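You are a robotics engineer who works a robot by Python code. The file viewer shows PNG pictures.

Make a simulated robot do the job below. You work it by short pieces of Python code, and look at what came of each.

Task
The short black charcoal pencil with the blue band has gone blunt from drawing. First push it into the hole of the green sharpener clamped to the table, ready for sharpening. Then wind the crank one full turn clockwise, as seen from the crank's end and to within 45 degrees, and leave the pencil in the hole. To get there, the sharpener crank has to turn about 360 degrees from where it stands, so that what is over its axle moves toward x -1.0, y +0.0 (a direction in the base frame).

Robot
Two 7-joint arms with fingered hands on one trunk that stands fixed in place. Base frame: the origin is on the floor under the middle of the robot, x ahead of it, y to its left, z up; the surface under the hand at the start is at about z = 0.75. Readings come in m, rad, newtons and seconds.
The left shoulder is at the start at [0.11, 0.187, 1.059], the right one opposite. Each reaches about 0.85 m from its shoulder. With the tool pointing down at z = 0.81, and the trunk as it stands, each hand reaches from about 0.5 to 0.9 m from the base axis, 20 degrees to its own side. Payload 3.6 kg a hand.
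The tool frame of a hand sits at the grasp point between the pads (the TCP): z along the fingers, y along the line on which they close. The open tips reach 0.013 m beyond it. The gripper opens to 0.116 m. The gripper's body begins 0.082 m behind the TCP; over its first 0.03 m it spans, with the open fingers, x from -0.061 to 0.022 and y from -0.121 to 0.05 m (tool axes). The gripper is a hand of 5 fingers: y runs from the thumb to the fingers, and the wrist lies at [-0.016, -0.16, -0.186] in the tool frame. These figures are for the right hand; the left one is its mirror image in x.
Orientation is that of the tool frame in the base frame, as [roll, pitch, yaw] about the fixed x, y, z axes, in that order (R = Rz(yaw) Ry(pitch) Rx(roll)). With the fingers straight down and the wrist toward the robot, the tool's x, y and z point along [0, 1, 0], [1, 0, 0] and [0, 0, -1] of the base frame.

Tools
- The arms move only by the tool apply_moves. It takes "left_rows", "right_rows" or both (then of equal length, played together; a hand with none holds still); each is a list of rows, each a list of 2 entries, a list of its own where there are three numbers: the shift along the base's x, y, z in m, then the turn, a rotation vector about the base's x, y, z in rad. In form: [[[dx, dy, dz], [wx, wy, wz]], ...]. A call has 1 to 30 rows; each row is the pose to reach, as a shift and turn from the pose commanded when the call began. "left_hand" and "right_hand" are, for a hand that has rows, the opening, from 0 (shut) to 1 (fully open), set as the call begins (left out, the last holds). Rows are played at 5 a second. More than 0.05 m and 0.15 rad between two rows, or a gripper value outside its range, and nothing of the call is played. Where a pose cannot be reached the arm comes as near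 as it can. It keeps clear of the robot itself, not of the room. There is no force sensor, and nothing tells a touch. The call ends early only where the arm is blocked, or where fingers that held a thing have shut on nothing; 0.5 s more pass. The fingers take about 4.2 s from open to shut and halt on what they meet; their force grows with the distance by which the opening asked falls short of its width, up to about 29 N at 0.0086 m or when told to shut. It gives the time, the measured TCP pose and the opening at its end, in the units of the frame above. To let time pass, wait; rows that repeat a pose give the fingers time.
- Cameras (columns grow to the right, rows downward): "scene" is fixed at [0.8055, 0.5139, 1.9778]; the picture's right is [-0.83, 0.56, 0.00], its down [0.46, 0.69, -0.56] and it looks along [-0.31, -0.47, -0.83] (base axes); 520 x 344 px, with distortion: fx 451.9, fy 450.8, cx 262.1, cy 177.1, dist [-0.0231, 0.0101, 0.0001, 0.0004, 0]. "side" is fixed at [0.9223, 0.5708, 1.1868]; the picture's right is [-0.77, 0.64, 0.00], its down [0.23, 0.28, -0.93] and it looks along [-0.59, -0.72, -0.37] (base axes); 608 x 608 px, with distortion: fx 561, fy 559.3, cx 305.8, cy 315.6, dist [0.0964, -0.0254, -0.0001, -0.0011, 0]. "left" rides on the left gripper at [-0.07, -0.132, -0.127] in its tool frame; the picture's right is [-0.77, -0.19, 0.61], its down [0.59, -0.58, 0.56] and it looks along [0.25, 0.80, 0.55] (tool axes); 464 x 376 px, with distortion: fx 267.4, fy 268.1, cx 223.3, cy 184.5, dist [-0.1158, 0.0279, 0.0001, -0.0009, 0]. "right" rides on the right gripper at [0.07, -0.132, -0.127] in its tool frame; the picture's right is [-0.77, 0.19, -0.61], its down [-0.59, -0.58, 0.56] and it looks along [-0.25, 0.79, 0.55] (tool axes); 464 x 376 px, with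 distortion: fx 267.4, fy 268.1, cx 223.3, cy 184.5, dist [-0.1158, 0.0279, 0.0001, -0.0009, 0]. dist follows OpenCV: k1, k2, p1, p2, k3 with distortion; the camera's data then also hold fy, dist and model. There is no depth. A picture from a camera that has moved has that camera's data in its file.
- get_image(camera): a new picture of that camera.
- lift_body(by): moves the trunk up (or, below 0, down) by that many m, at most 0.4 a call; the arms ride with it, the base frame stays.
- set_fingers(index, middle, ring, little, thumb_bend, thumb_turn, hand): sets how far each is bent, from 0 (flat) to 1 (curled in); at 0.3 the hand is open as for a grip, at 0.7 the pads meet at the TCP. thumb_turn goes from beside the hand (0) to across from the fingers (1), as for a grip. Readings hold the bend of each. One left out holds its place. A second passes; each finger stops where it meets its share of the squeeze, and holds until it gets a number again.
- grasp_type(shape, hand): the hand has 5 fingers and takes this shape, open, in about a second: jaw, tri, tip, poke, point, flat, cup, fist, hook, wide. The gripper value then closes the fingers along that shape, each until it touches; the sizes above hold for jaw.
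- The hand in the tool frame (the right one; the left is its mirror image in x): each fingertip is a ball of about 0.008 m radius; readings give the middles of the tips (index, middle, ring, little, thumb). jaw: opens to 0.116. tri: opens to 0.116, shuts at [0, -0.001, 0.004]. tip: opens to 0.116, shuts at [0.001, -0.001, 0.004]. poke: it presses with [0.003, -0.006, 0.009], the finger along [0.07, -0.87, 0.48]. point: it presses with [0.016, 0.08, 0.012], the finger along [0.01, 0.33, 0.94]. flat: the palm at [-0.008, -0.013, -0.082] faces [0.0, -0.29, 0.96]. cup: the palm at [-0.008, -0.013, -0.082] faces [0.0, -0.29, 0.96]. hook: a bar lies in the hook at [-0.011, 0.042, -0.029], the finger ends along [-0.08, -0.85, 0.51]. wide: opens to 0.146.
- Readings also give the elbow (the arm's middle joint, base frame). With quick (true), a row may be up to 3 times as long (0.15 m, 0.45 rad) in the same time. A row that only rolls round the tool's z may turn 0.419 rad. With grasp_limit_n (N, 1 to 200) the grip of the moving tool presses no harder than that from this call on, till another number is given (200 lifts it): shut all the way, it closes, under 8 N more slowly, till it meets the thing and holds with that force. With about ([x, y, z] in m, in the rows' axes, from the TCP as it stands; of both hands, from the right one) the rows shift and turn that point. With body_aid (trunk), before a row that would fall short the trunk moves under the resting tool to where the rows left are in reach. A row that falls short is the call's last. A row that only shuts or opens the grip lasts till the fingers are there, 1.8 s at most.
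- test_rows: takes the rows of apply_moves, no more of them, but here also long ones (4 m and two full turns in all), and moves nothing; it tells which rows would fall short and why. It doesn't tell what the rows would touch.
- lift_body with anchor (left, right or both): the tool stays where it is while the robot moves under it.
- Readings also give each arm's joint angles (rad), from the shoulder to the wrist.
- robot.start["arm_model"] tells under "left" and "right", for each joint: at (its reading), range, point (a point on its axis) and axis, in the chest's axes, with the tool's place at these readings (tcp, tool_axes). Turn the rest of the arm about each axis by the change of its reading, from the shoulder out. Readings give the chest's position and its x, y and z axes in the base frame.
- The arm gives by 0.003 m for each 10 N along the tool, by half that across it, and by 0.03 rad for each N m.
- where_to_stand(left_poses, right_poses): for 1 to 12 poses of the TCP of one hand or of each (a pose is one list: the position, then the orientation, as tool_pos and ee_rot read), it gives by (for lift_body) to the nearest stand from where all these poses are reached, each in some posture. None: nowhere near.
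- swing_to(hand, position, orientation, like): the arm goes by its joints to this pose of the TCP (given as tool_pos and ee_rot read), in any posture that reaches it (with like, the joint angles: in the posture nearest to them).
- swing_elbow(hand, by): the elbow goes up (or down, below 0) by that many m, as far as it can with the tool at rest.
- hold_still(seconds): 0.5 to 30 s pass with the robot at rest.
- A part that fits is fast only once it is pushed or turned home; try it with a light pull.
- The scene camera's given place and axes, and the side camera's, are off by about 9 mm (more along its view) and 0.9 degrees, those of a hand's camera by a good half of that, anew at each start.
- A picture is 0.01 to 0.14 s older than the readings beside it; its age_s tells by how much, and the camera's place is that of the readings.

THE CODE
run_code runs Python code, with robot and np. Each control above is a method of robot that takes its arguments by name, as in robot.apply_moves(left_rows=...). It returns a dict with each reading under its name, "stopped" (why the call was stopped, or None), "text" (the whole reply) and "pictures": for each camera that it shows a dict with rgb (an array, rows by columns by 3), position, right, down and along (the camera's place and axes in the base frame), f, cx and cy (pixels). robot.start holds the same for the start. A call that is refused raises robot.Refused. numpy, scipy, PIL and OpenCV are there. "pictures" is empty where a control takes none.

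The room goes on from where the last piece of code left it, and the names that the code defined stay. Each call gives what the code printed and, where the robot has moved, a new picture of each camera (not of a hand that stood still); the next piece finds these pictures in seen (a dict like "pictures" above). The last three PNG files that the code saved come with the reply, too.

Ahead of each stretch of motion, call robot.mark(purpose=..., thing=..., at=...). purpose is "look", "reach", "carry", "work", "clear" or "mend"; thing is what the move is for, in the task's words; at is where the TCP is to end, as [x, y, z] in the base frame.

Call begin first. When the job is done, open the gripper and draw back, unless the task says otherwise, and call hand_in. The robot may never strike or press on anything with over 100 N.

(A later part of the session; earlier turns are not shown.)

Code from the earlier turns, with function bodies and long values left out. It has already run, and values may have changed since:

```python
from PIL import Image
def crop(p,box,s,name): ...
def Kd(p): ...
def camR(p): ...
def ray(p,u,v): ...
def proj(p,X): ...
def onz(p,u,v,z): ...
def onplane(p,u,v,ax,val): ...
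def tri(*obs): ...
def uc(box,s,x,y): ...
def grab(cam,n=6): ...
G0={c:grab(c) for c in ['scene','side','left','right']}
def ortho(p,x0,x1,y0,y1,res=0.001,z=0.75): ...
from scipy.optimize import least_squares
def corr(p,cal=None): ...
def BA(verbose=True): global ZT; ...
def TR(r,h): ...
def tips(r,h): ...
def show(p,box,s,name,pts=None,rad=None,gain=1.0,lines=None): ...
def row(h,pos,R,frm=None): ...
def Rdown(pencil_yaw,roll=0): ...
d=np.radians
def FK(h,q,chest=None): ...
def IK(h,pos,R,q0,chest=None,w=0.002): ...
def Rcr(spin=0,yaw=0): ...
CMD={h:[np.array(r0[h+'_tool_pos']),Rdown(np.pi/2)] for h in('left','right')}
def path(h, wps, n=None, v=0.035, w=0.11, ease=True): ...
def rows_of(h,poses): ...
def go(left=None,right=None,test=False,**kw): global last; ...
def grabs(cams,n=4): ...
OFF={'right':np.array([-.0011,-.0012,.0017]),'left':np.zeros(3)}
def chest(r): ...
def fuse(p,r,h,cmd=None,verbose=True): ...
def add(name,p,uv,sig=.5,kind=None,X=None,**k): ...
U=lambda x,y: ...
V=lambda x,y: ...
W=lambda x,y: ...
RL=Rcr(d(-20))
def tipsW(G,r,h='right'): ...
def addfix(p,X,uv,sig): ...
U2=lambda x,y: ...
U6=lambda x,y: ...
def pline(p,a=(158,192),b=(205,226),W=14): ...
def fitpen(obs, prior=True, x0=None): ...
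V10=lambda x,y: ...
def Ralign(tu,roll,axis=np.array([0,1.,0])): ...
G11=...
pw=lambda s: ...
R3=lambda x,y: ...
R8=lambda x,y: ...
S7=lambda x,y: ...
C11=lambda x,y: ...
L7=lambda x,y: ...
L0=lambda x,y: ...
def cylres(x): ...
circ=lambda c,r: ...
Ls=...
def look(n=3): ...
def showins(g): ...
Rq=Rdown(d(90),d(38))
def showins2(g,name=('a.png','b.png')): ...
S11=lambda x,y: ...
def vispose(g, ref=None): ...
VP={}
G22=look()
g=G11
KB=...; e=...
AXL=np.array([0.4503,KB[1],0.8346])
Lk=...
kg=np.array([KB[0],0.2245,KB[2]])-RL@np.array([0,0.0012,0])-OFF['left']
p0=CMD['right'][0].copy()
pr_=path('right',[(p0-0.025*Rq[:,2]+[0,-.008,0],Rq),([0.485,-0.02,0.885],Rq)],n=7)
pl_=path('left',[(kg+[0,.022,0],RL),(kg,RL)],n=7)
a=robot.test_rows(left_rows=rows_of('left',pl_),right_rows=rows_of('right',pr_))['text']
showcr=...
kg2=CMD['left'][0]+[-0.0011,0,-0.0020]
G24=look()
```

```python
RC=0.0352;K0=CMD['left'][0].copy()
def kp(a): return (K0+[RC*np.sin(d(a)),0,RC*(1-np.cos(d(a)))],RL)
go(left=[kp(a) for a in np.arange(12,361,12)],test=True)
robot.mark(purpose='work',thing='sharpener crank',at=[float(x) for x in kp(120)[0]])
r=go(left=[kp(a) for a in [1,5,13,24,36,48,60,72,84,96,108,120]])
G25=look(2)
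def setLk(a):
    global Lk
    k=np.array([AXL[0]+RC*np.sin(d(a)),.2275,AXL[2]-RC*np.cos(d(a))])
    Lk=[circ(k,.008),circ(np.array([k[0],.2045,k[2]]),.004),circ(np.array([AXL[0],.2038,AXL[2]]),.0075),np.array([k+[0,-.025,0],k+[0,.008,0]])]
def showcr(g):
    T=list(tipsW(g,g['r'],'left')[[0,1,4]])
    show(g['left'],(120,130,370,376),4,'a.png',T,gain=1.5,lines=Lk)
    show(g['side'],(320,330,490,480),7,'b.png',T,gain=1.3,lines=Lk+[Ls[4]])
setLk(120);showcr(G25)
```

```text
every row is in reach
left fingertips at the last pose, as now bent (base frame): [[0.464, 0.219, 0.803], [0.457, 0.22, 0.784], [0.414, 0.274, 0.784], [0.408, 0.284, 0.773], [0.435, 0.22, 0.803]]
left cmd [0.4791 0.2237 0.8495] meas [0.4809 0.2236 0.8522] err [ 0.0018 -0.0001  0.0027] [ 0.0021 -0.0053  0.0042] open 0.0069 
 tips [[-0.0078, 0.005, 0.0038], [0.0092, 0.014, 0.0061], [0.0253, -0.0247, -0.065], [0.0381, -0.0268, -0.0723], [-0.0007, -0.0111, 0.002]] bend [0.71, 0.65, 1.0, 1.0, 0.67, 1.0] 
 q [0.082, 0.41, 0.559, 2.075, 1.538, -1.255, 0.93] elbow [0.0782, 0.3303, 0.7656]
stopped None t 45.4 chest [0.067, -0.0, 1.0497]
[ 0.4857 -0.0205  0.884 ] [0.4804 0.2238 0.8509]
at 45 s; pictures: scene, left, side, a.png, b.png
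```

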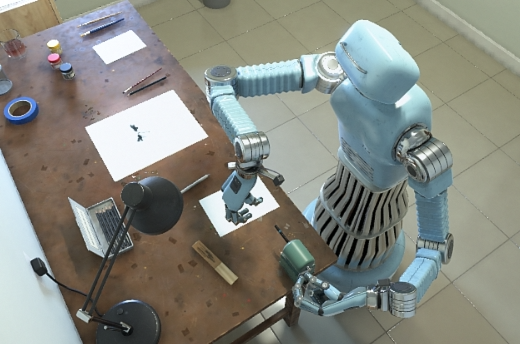

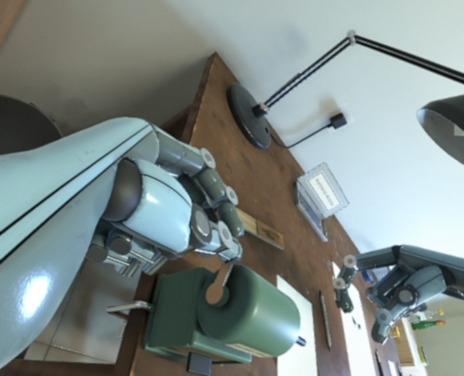

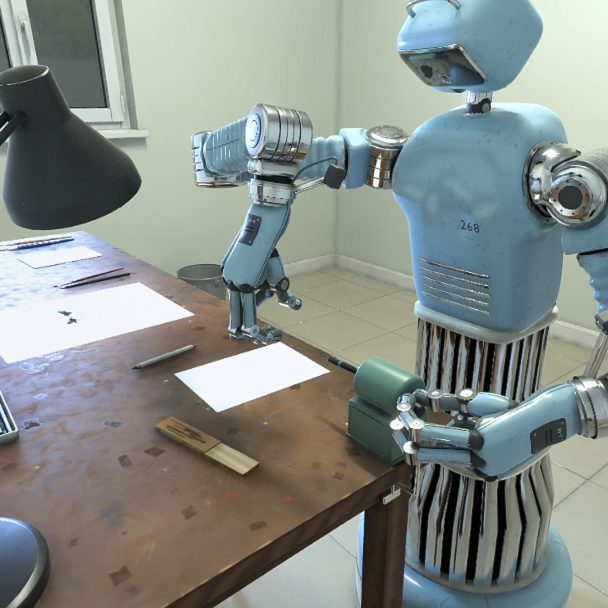

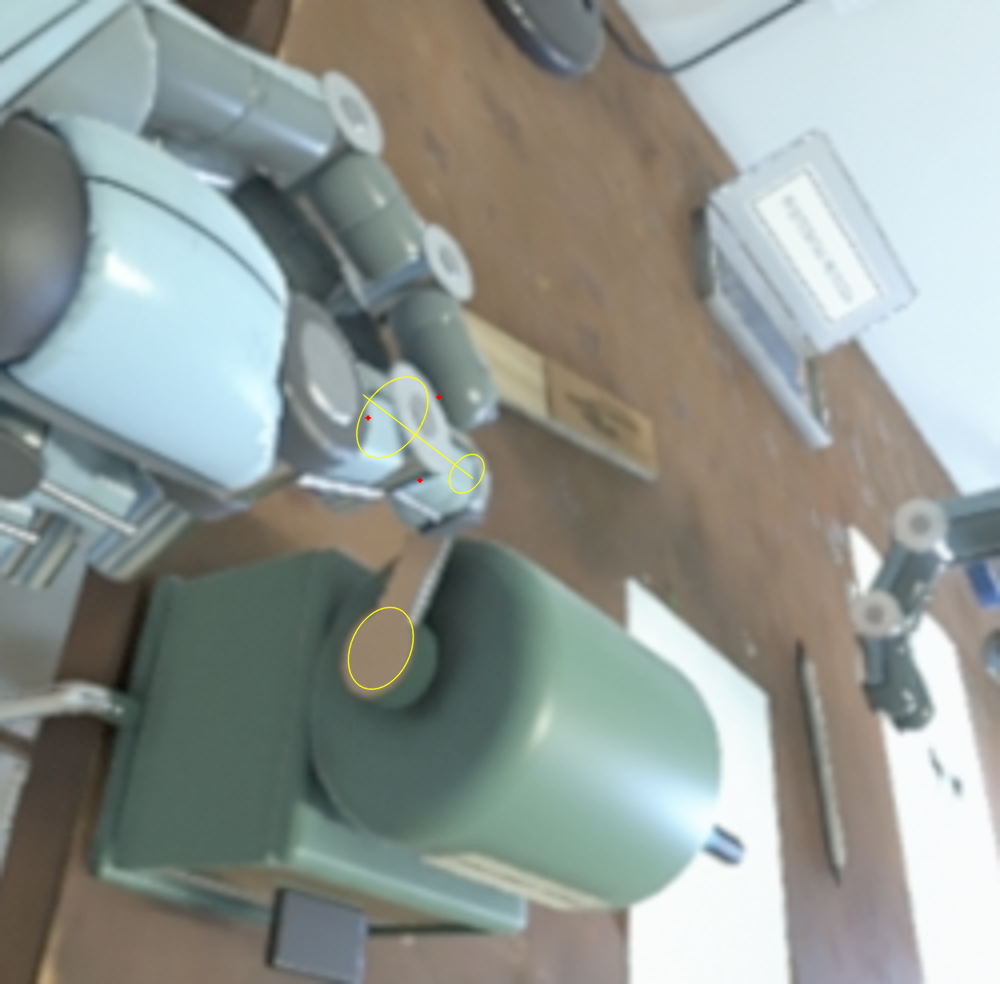

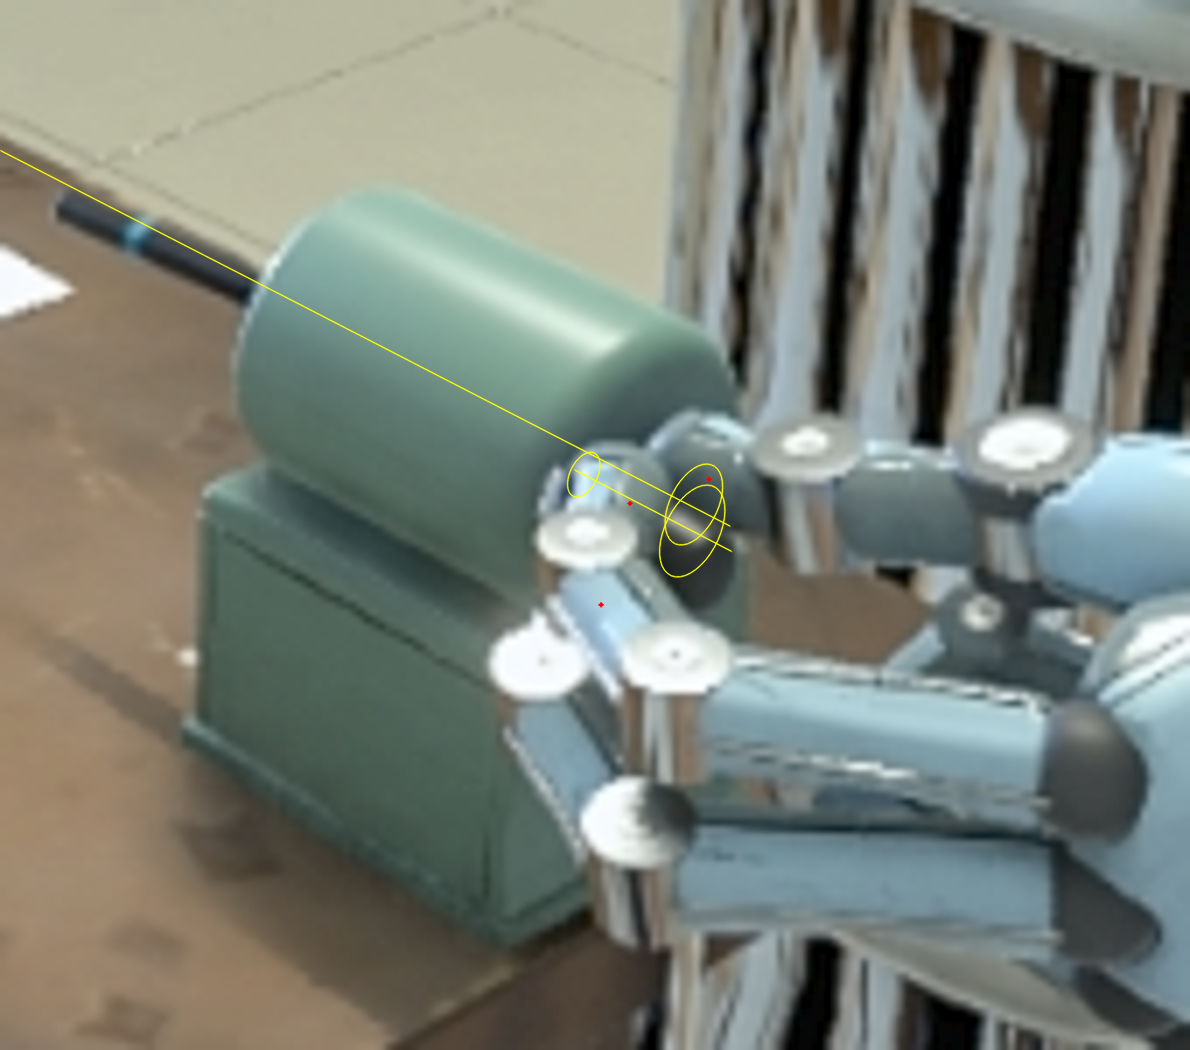

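```python
K0=K0+[.0005,0,.003]
robot.mark(purpose='work',thing='sharpener crank',at=[float(x) for x in kp(236)[0]])
r=go(left=[kp(a) for a in [121,130,141,153,165,177,189,201,213,225,236]],grasp_limit_n=5)
G26=look(2);setLk(236);showcr(G26)
def knobtool(r):
    T=np.array(r['left_fingertips'])[[0,1,4],:2];s=least_squares(lambda x:np.linalg.norm(T-x[:2],axis=1)-x[2],[0,0,.014]);return s.x
print(knobtool(r))
```

```text
left cmd [0.4199 0.2237 0.8546] meas [0.422  0.2239 0.8544] err [ 0.0021  0.0002 -0.0002] [ 0.0035 -0.0043  0.005 ] open 0.008 
 tips [[-0.0084, 0.0073, 0.0047], [0.0083, 0.0124, 0.005], [0.0259, -0.0248, -0.0627], [0.0373, -0.0277, -0.069], [-0.0012, -0.0108, 0.0031]] bend [0.7, 0.67, 1.0, 1.0, 0.66, 1.0] 
 q [-0.075, 0.354, 0.649, 2.222, 1.618, -1.297, 0.92] elbow [0.0195, 0.3174, 0.7638]
stopped None t 48.0 chest [0.0671, 0.0002, 1.0492]
[ 0.4859 -0.0205  0.884 ] [0.4211 0.2241 0.8548]
[0.0026 0.0012 0.0126]
at 48 s; pictures: scene, left, side, a.png, b.png
```

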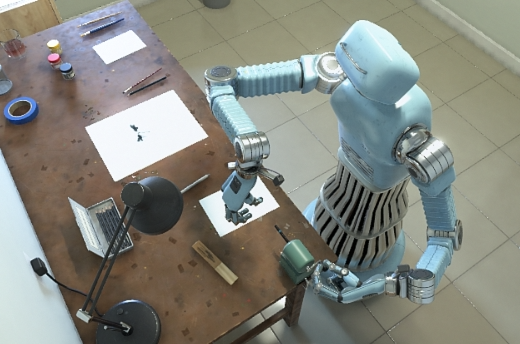

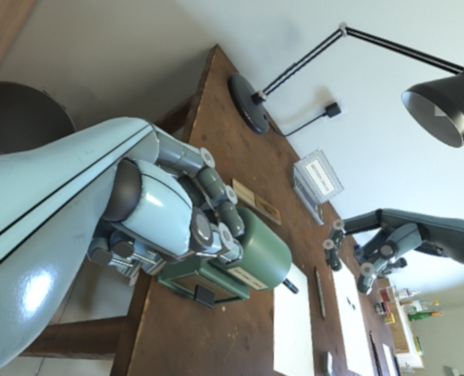

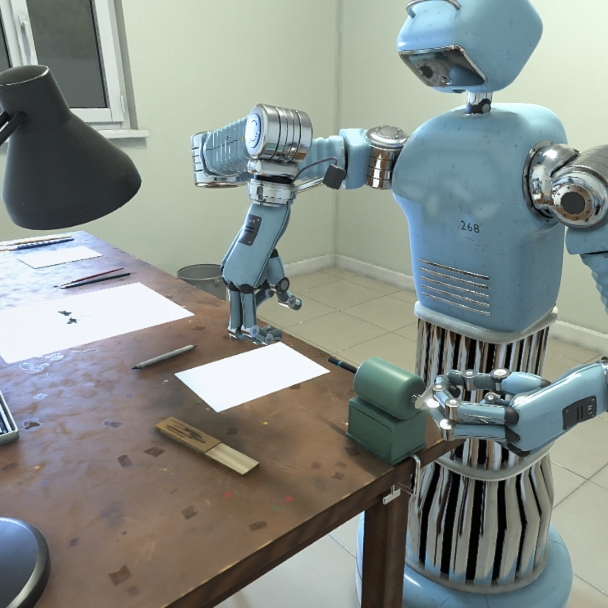

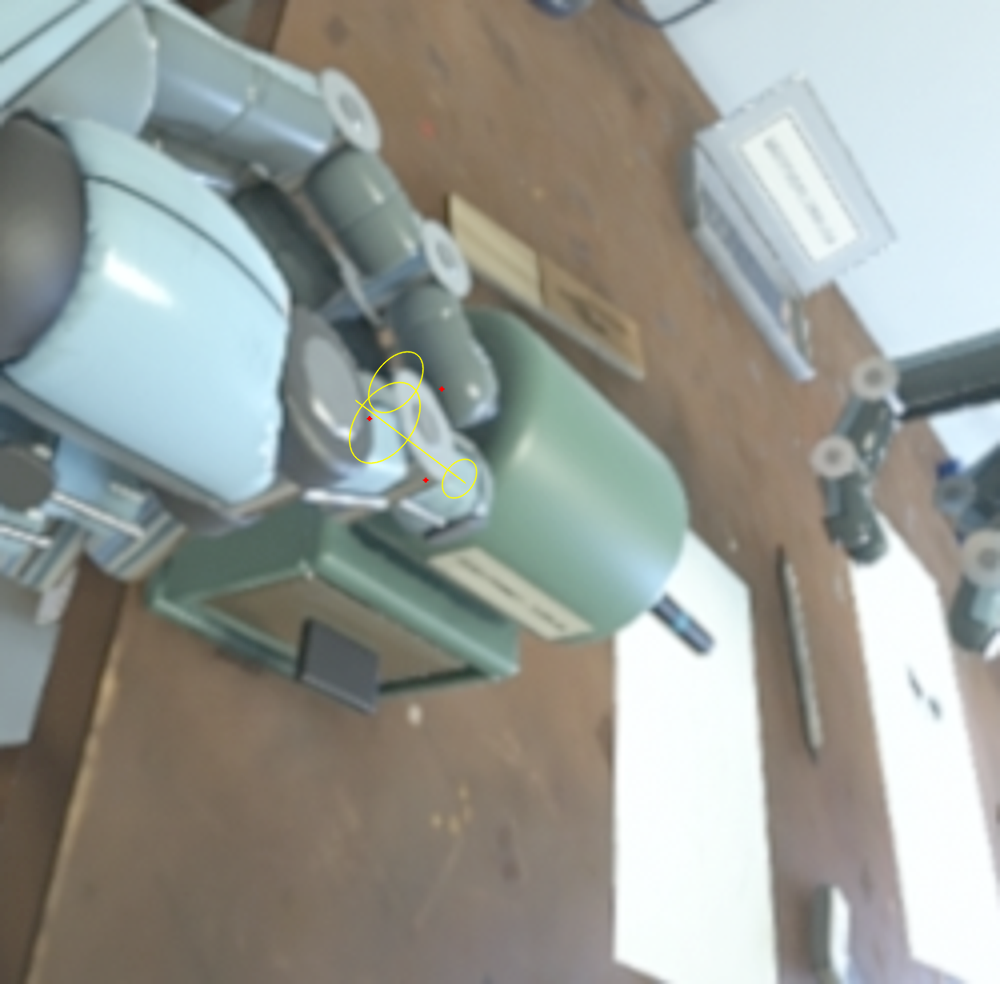

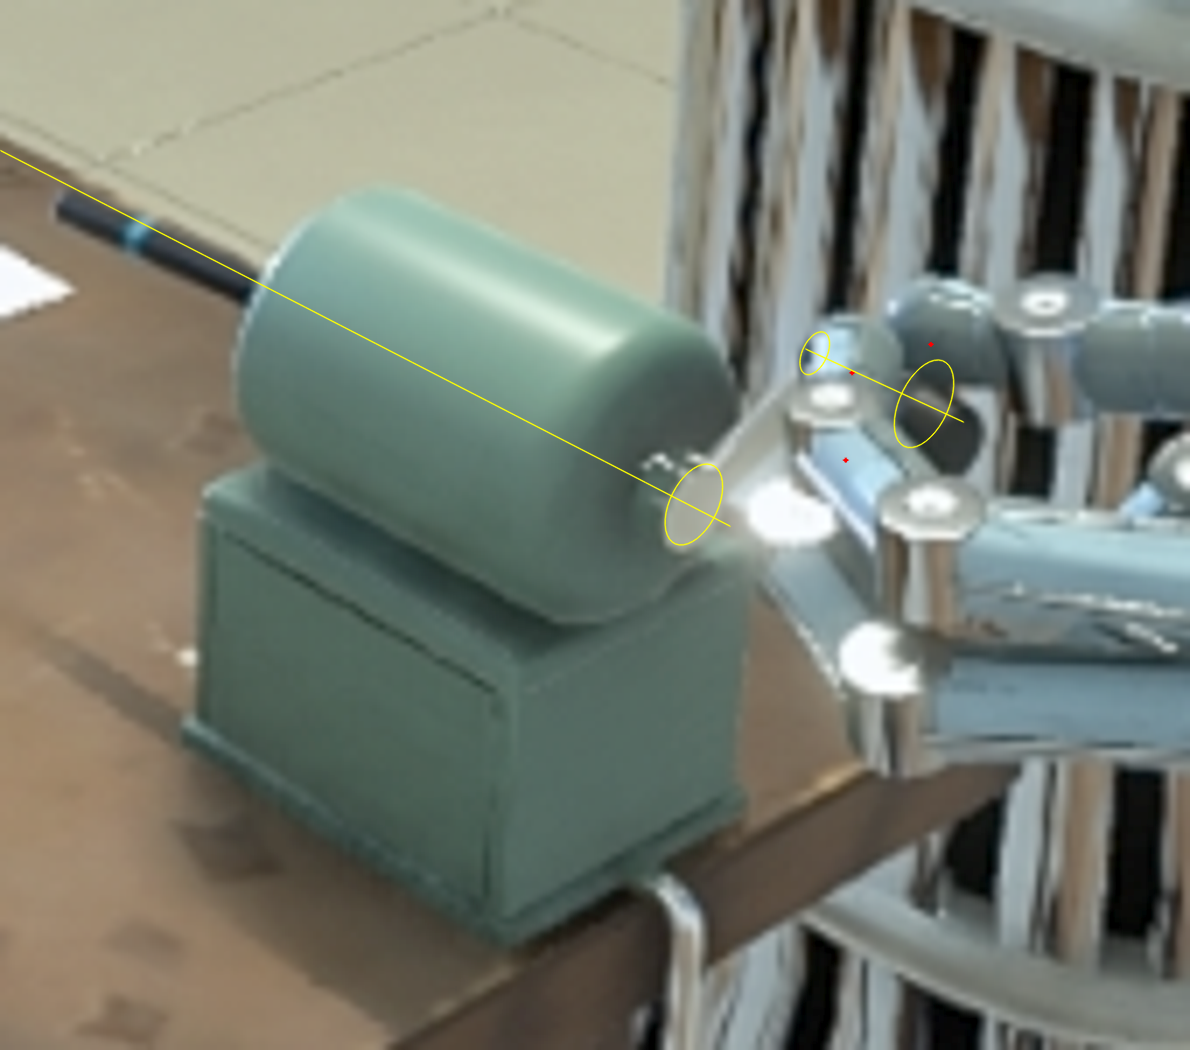

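```python
K0=K0+[.001,0,0]
robot.mark(purpose='work',thing='sharpener crank',at=[float(x) for x in kp(360)[0]])
r=go(left=[kp(a) for a in [242,251,262,274,286,298,310,322,334,345,354,360]])
G27=look(2);setLk(360);showcr(G27);print(knobtool(r))
```

```text
left cmd [0.4501 0.2237 0.7997] meas [0.451  0.2232 0.8022] err [ 0.0009 -0.0005  0.0025] [ 0.0031 -0.0023  0.0011] open 0.0077 
 tips [[-0.0084, 0.0073, 0.0047], [0.0092, 0.0117, 0.0053], [0.0259, -0.0248, -0.0627], [0.0373, -0.0277, -0.069], [-0.0002, -0.0126, 0.0041]] bend [0.7, 0.67, 1.0, 1.0, 0.66, 1.0] 
 q [-0.024, 0.314, 0.56, 2.044, 1.569, -1.262, 0.75] elbow [0.0382, 0.304, 0.7579]
stopped None t 50.9 chest [0.0662, 0.0001, 1.0493]
[ 0.4848 -0.0206  0.885 ] [0.4501 0.2236 0.8015]
[0.0027 0.0002 0.0132]
at 51 s; pictures: scene, left, side, a.png, b.png
```

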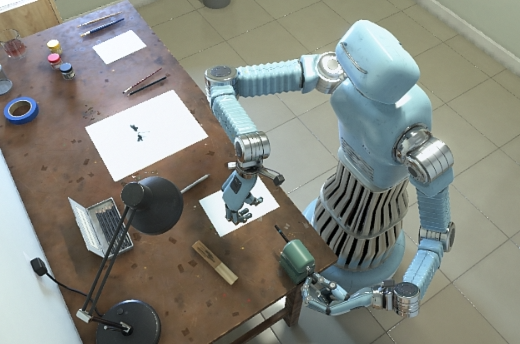

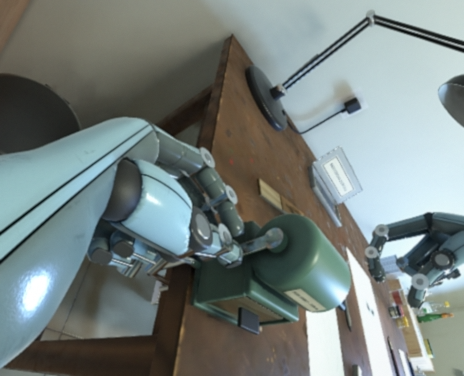

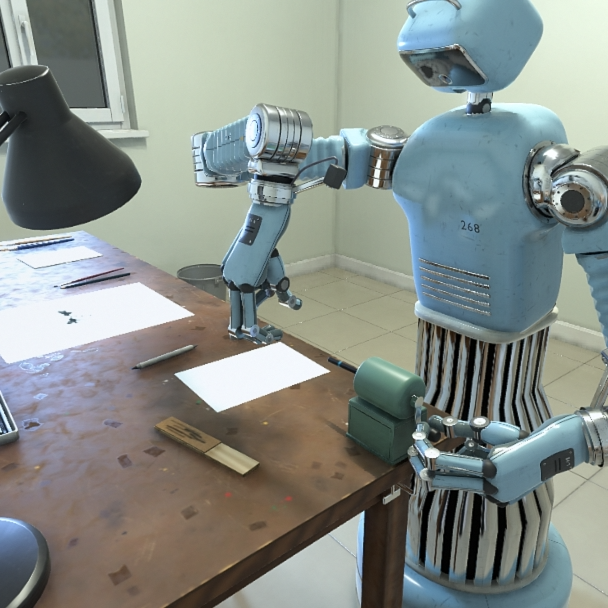

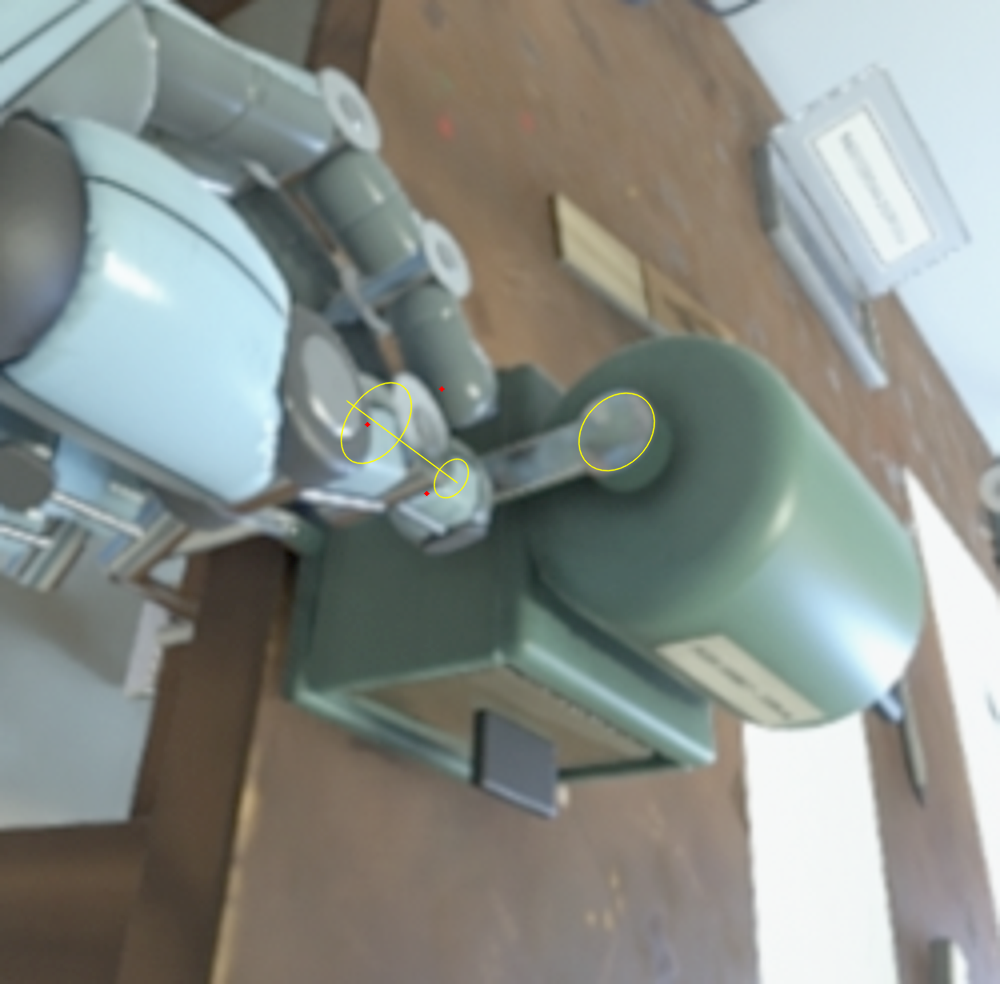

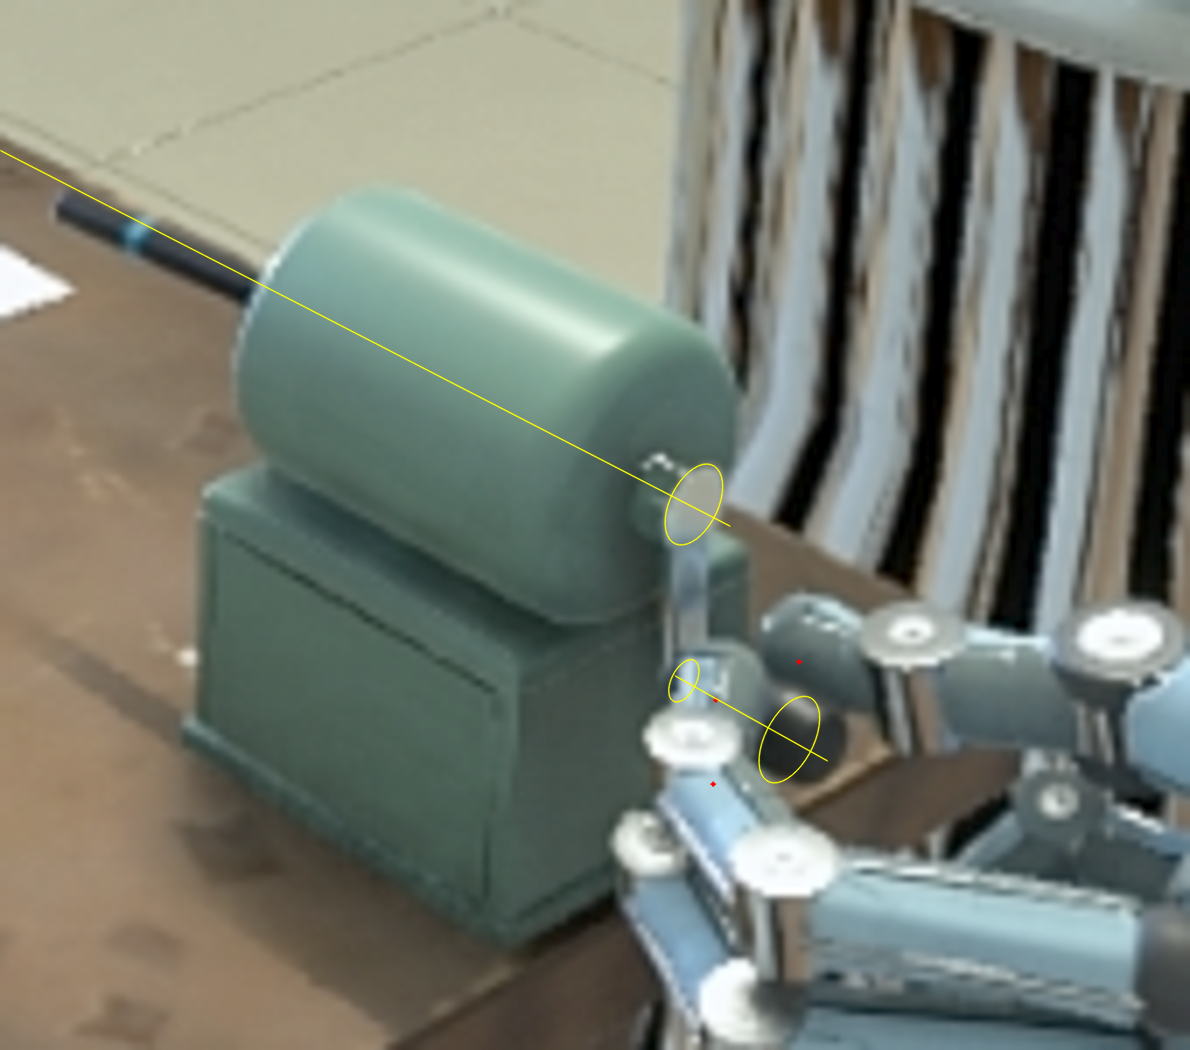

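```python
p0=CMD['left'][0].copy();tg=np.array([0.45,0.29,0.875])
robot.mark(purpose='clear',thing='sharpener crank',at=[float(x) for x in tg])
r=go(left=[(p0,RL)]*2+path('left',[(p0+[0,.032,.002],RL),(tg,RL)],n=8),left_hand=0.5)
G28=look(3);showcr(G28)
a=[show(g['scene'],(0,0,360,344),2,'c.png') for g in(G0,G28)];Image.fromarray(np.hstack(a)).save('c.png')
```

```text
left cmd [0.45  0.29  0.875] meas [0.4515 0.2913 0.8762] err [0.0015 0.0013 0.0012] [ 0.0031 -0.0003  0.0011] open 0.0582 
 tips [[-0.0093, 0.0369, 0.0044], [0.0102, 0.0368, 0.0045], [0.0247, -0.0259, -0.0519], [0.0368, -0.0295, -0.0598], [0.0009, -0.0376, 0.0055]] bend [0.5, 0.5, 0.95, 0.96, 0.5, 1.0] 
 q [0.038, 0.529, 0.733, 1.991, 1.73, -1.358, 0.892] elbow [0.0611, 0.3659, 0.7896]
stopped None t 54.9 chest [0.0662, 0.0002, 1.0498]
[ 0.4847 -0.0208  0.8848] [0.4512 0.2908 0.8763]
at 55 s; pictures: scene, left, side, a.png, b.png, c.png
```

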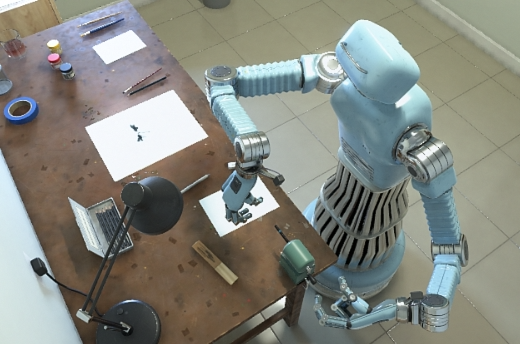

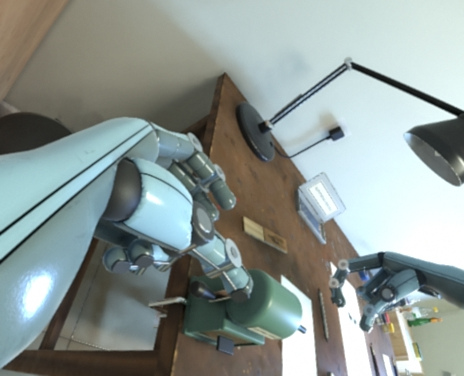

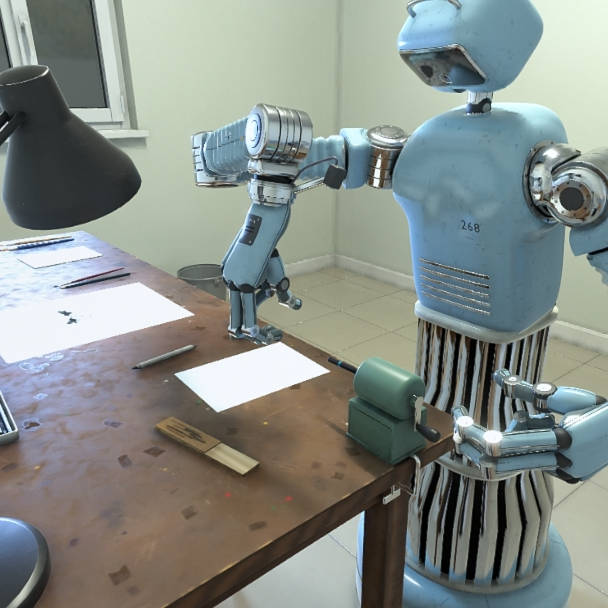

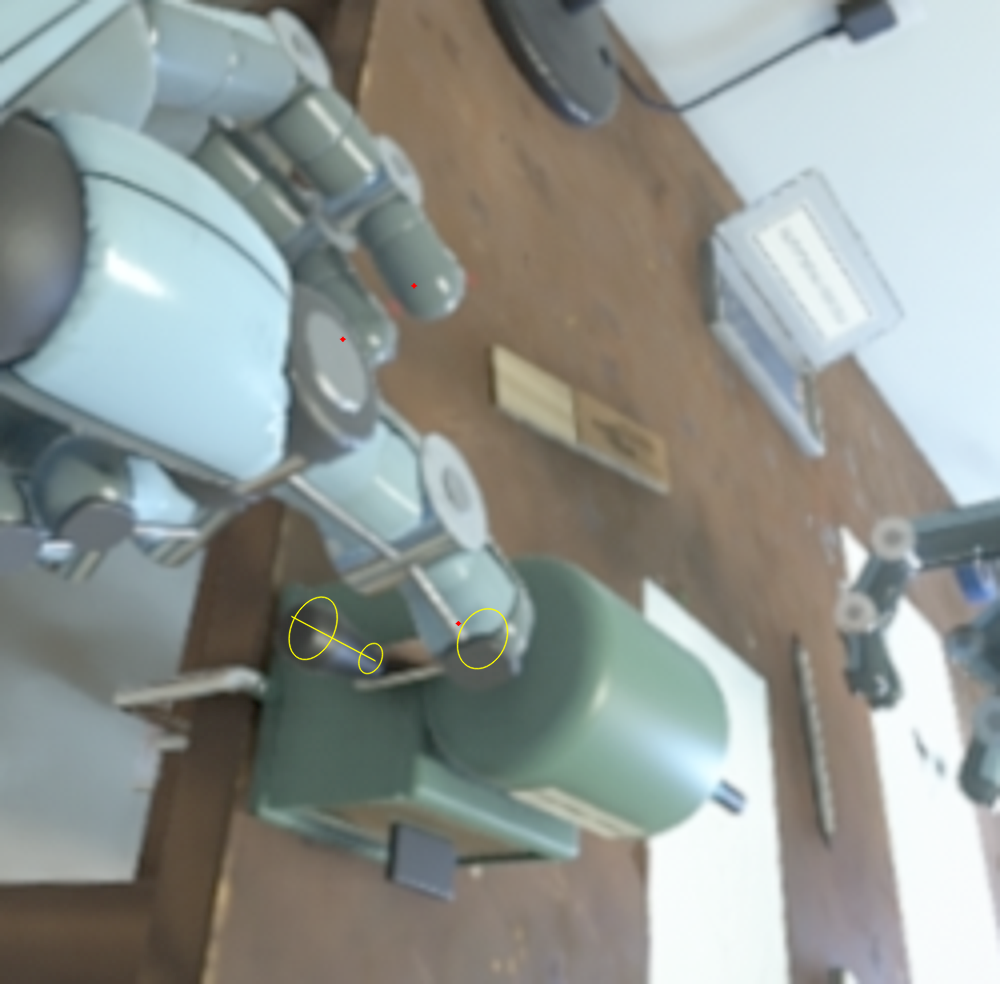

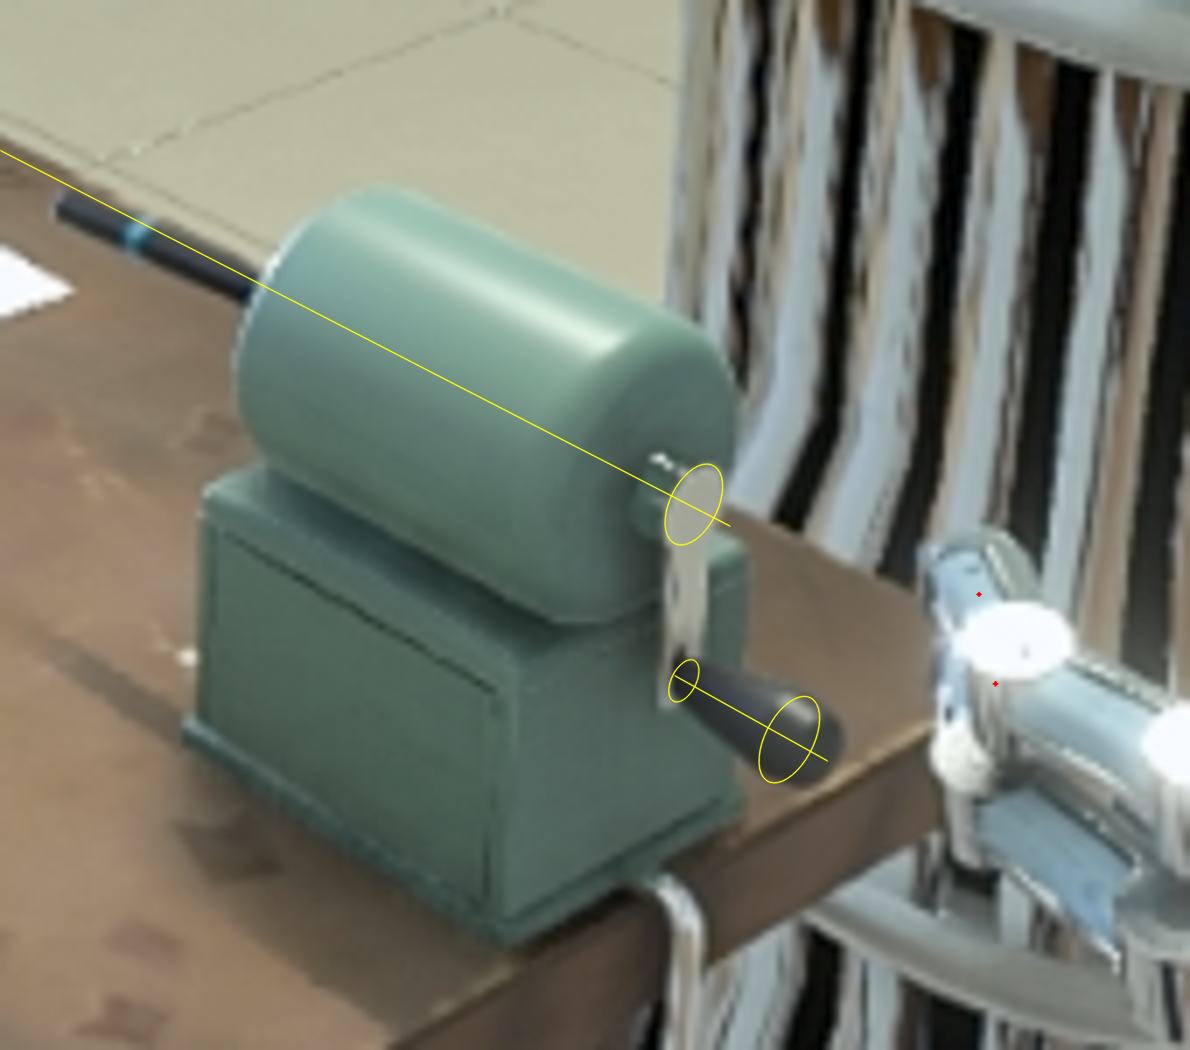

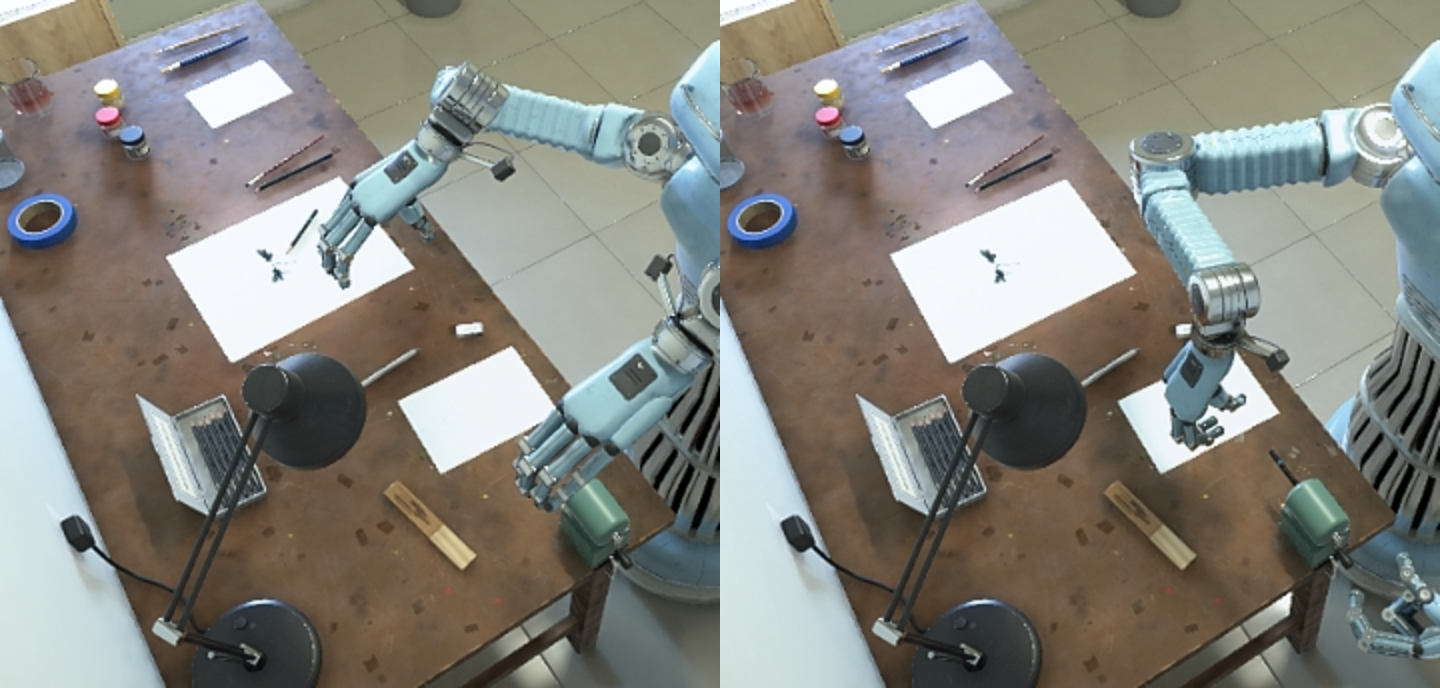

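Request:
hand_in()

```text
Handed in.
```

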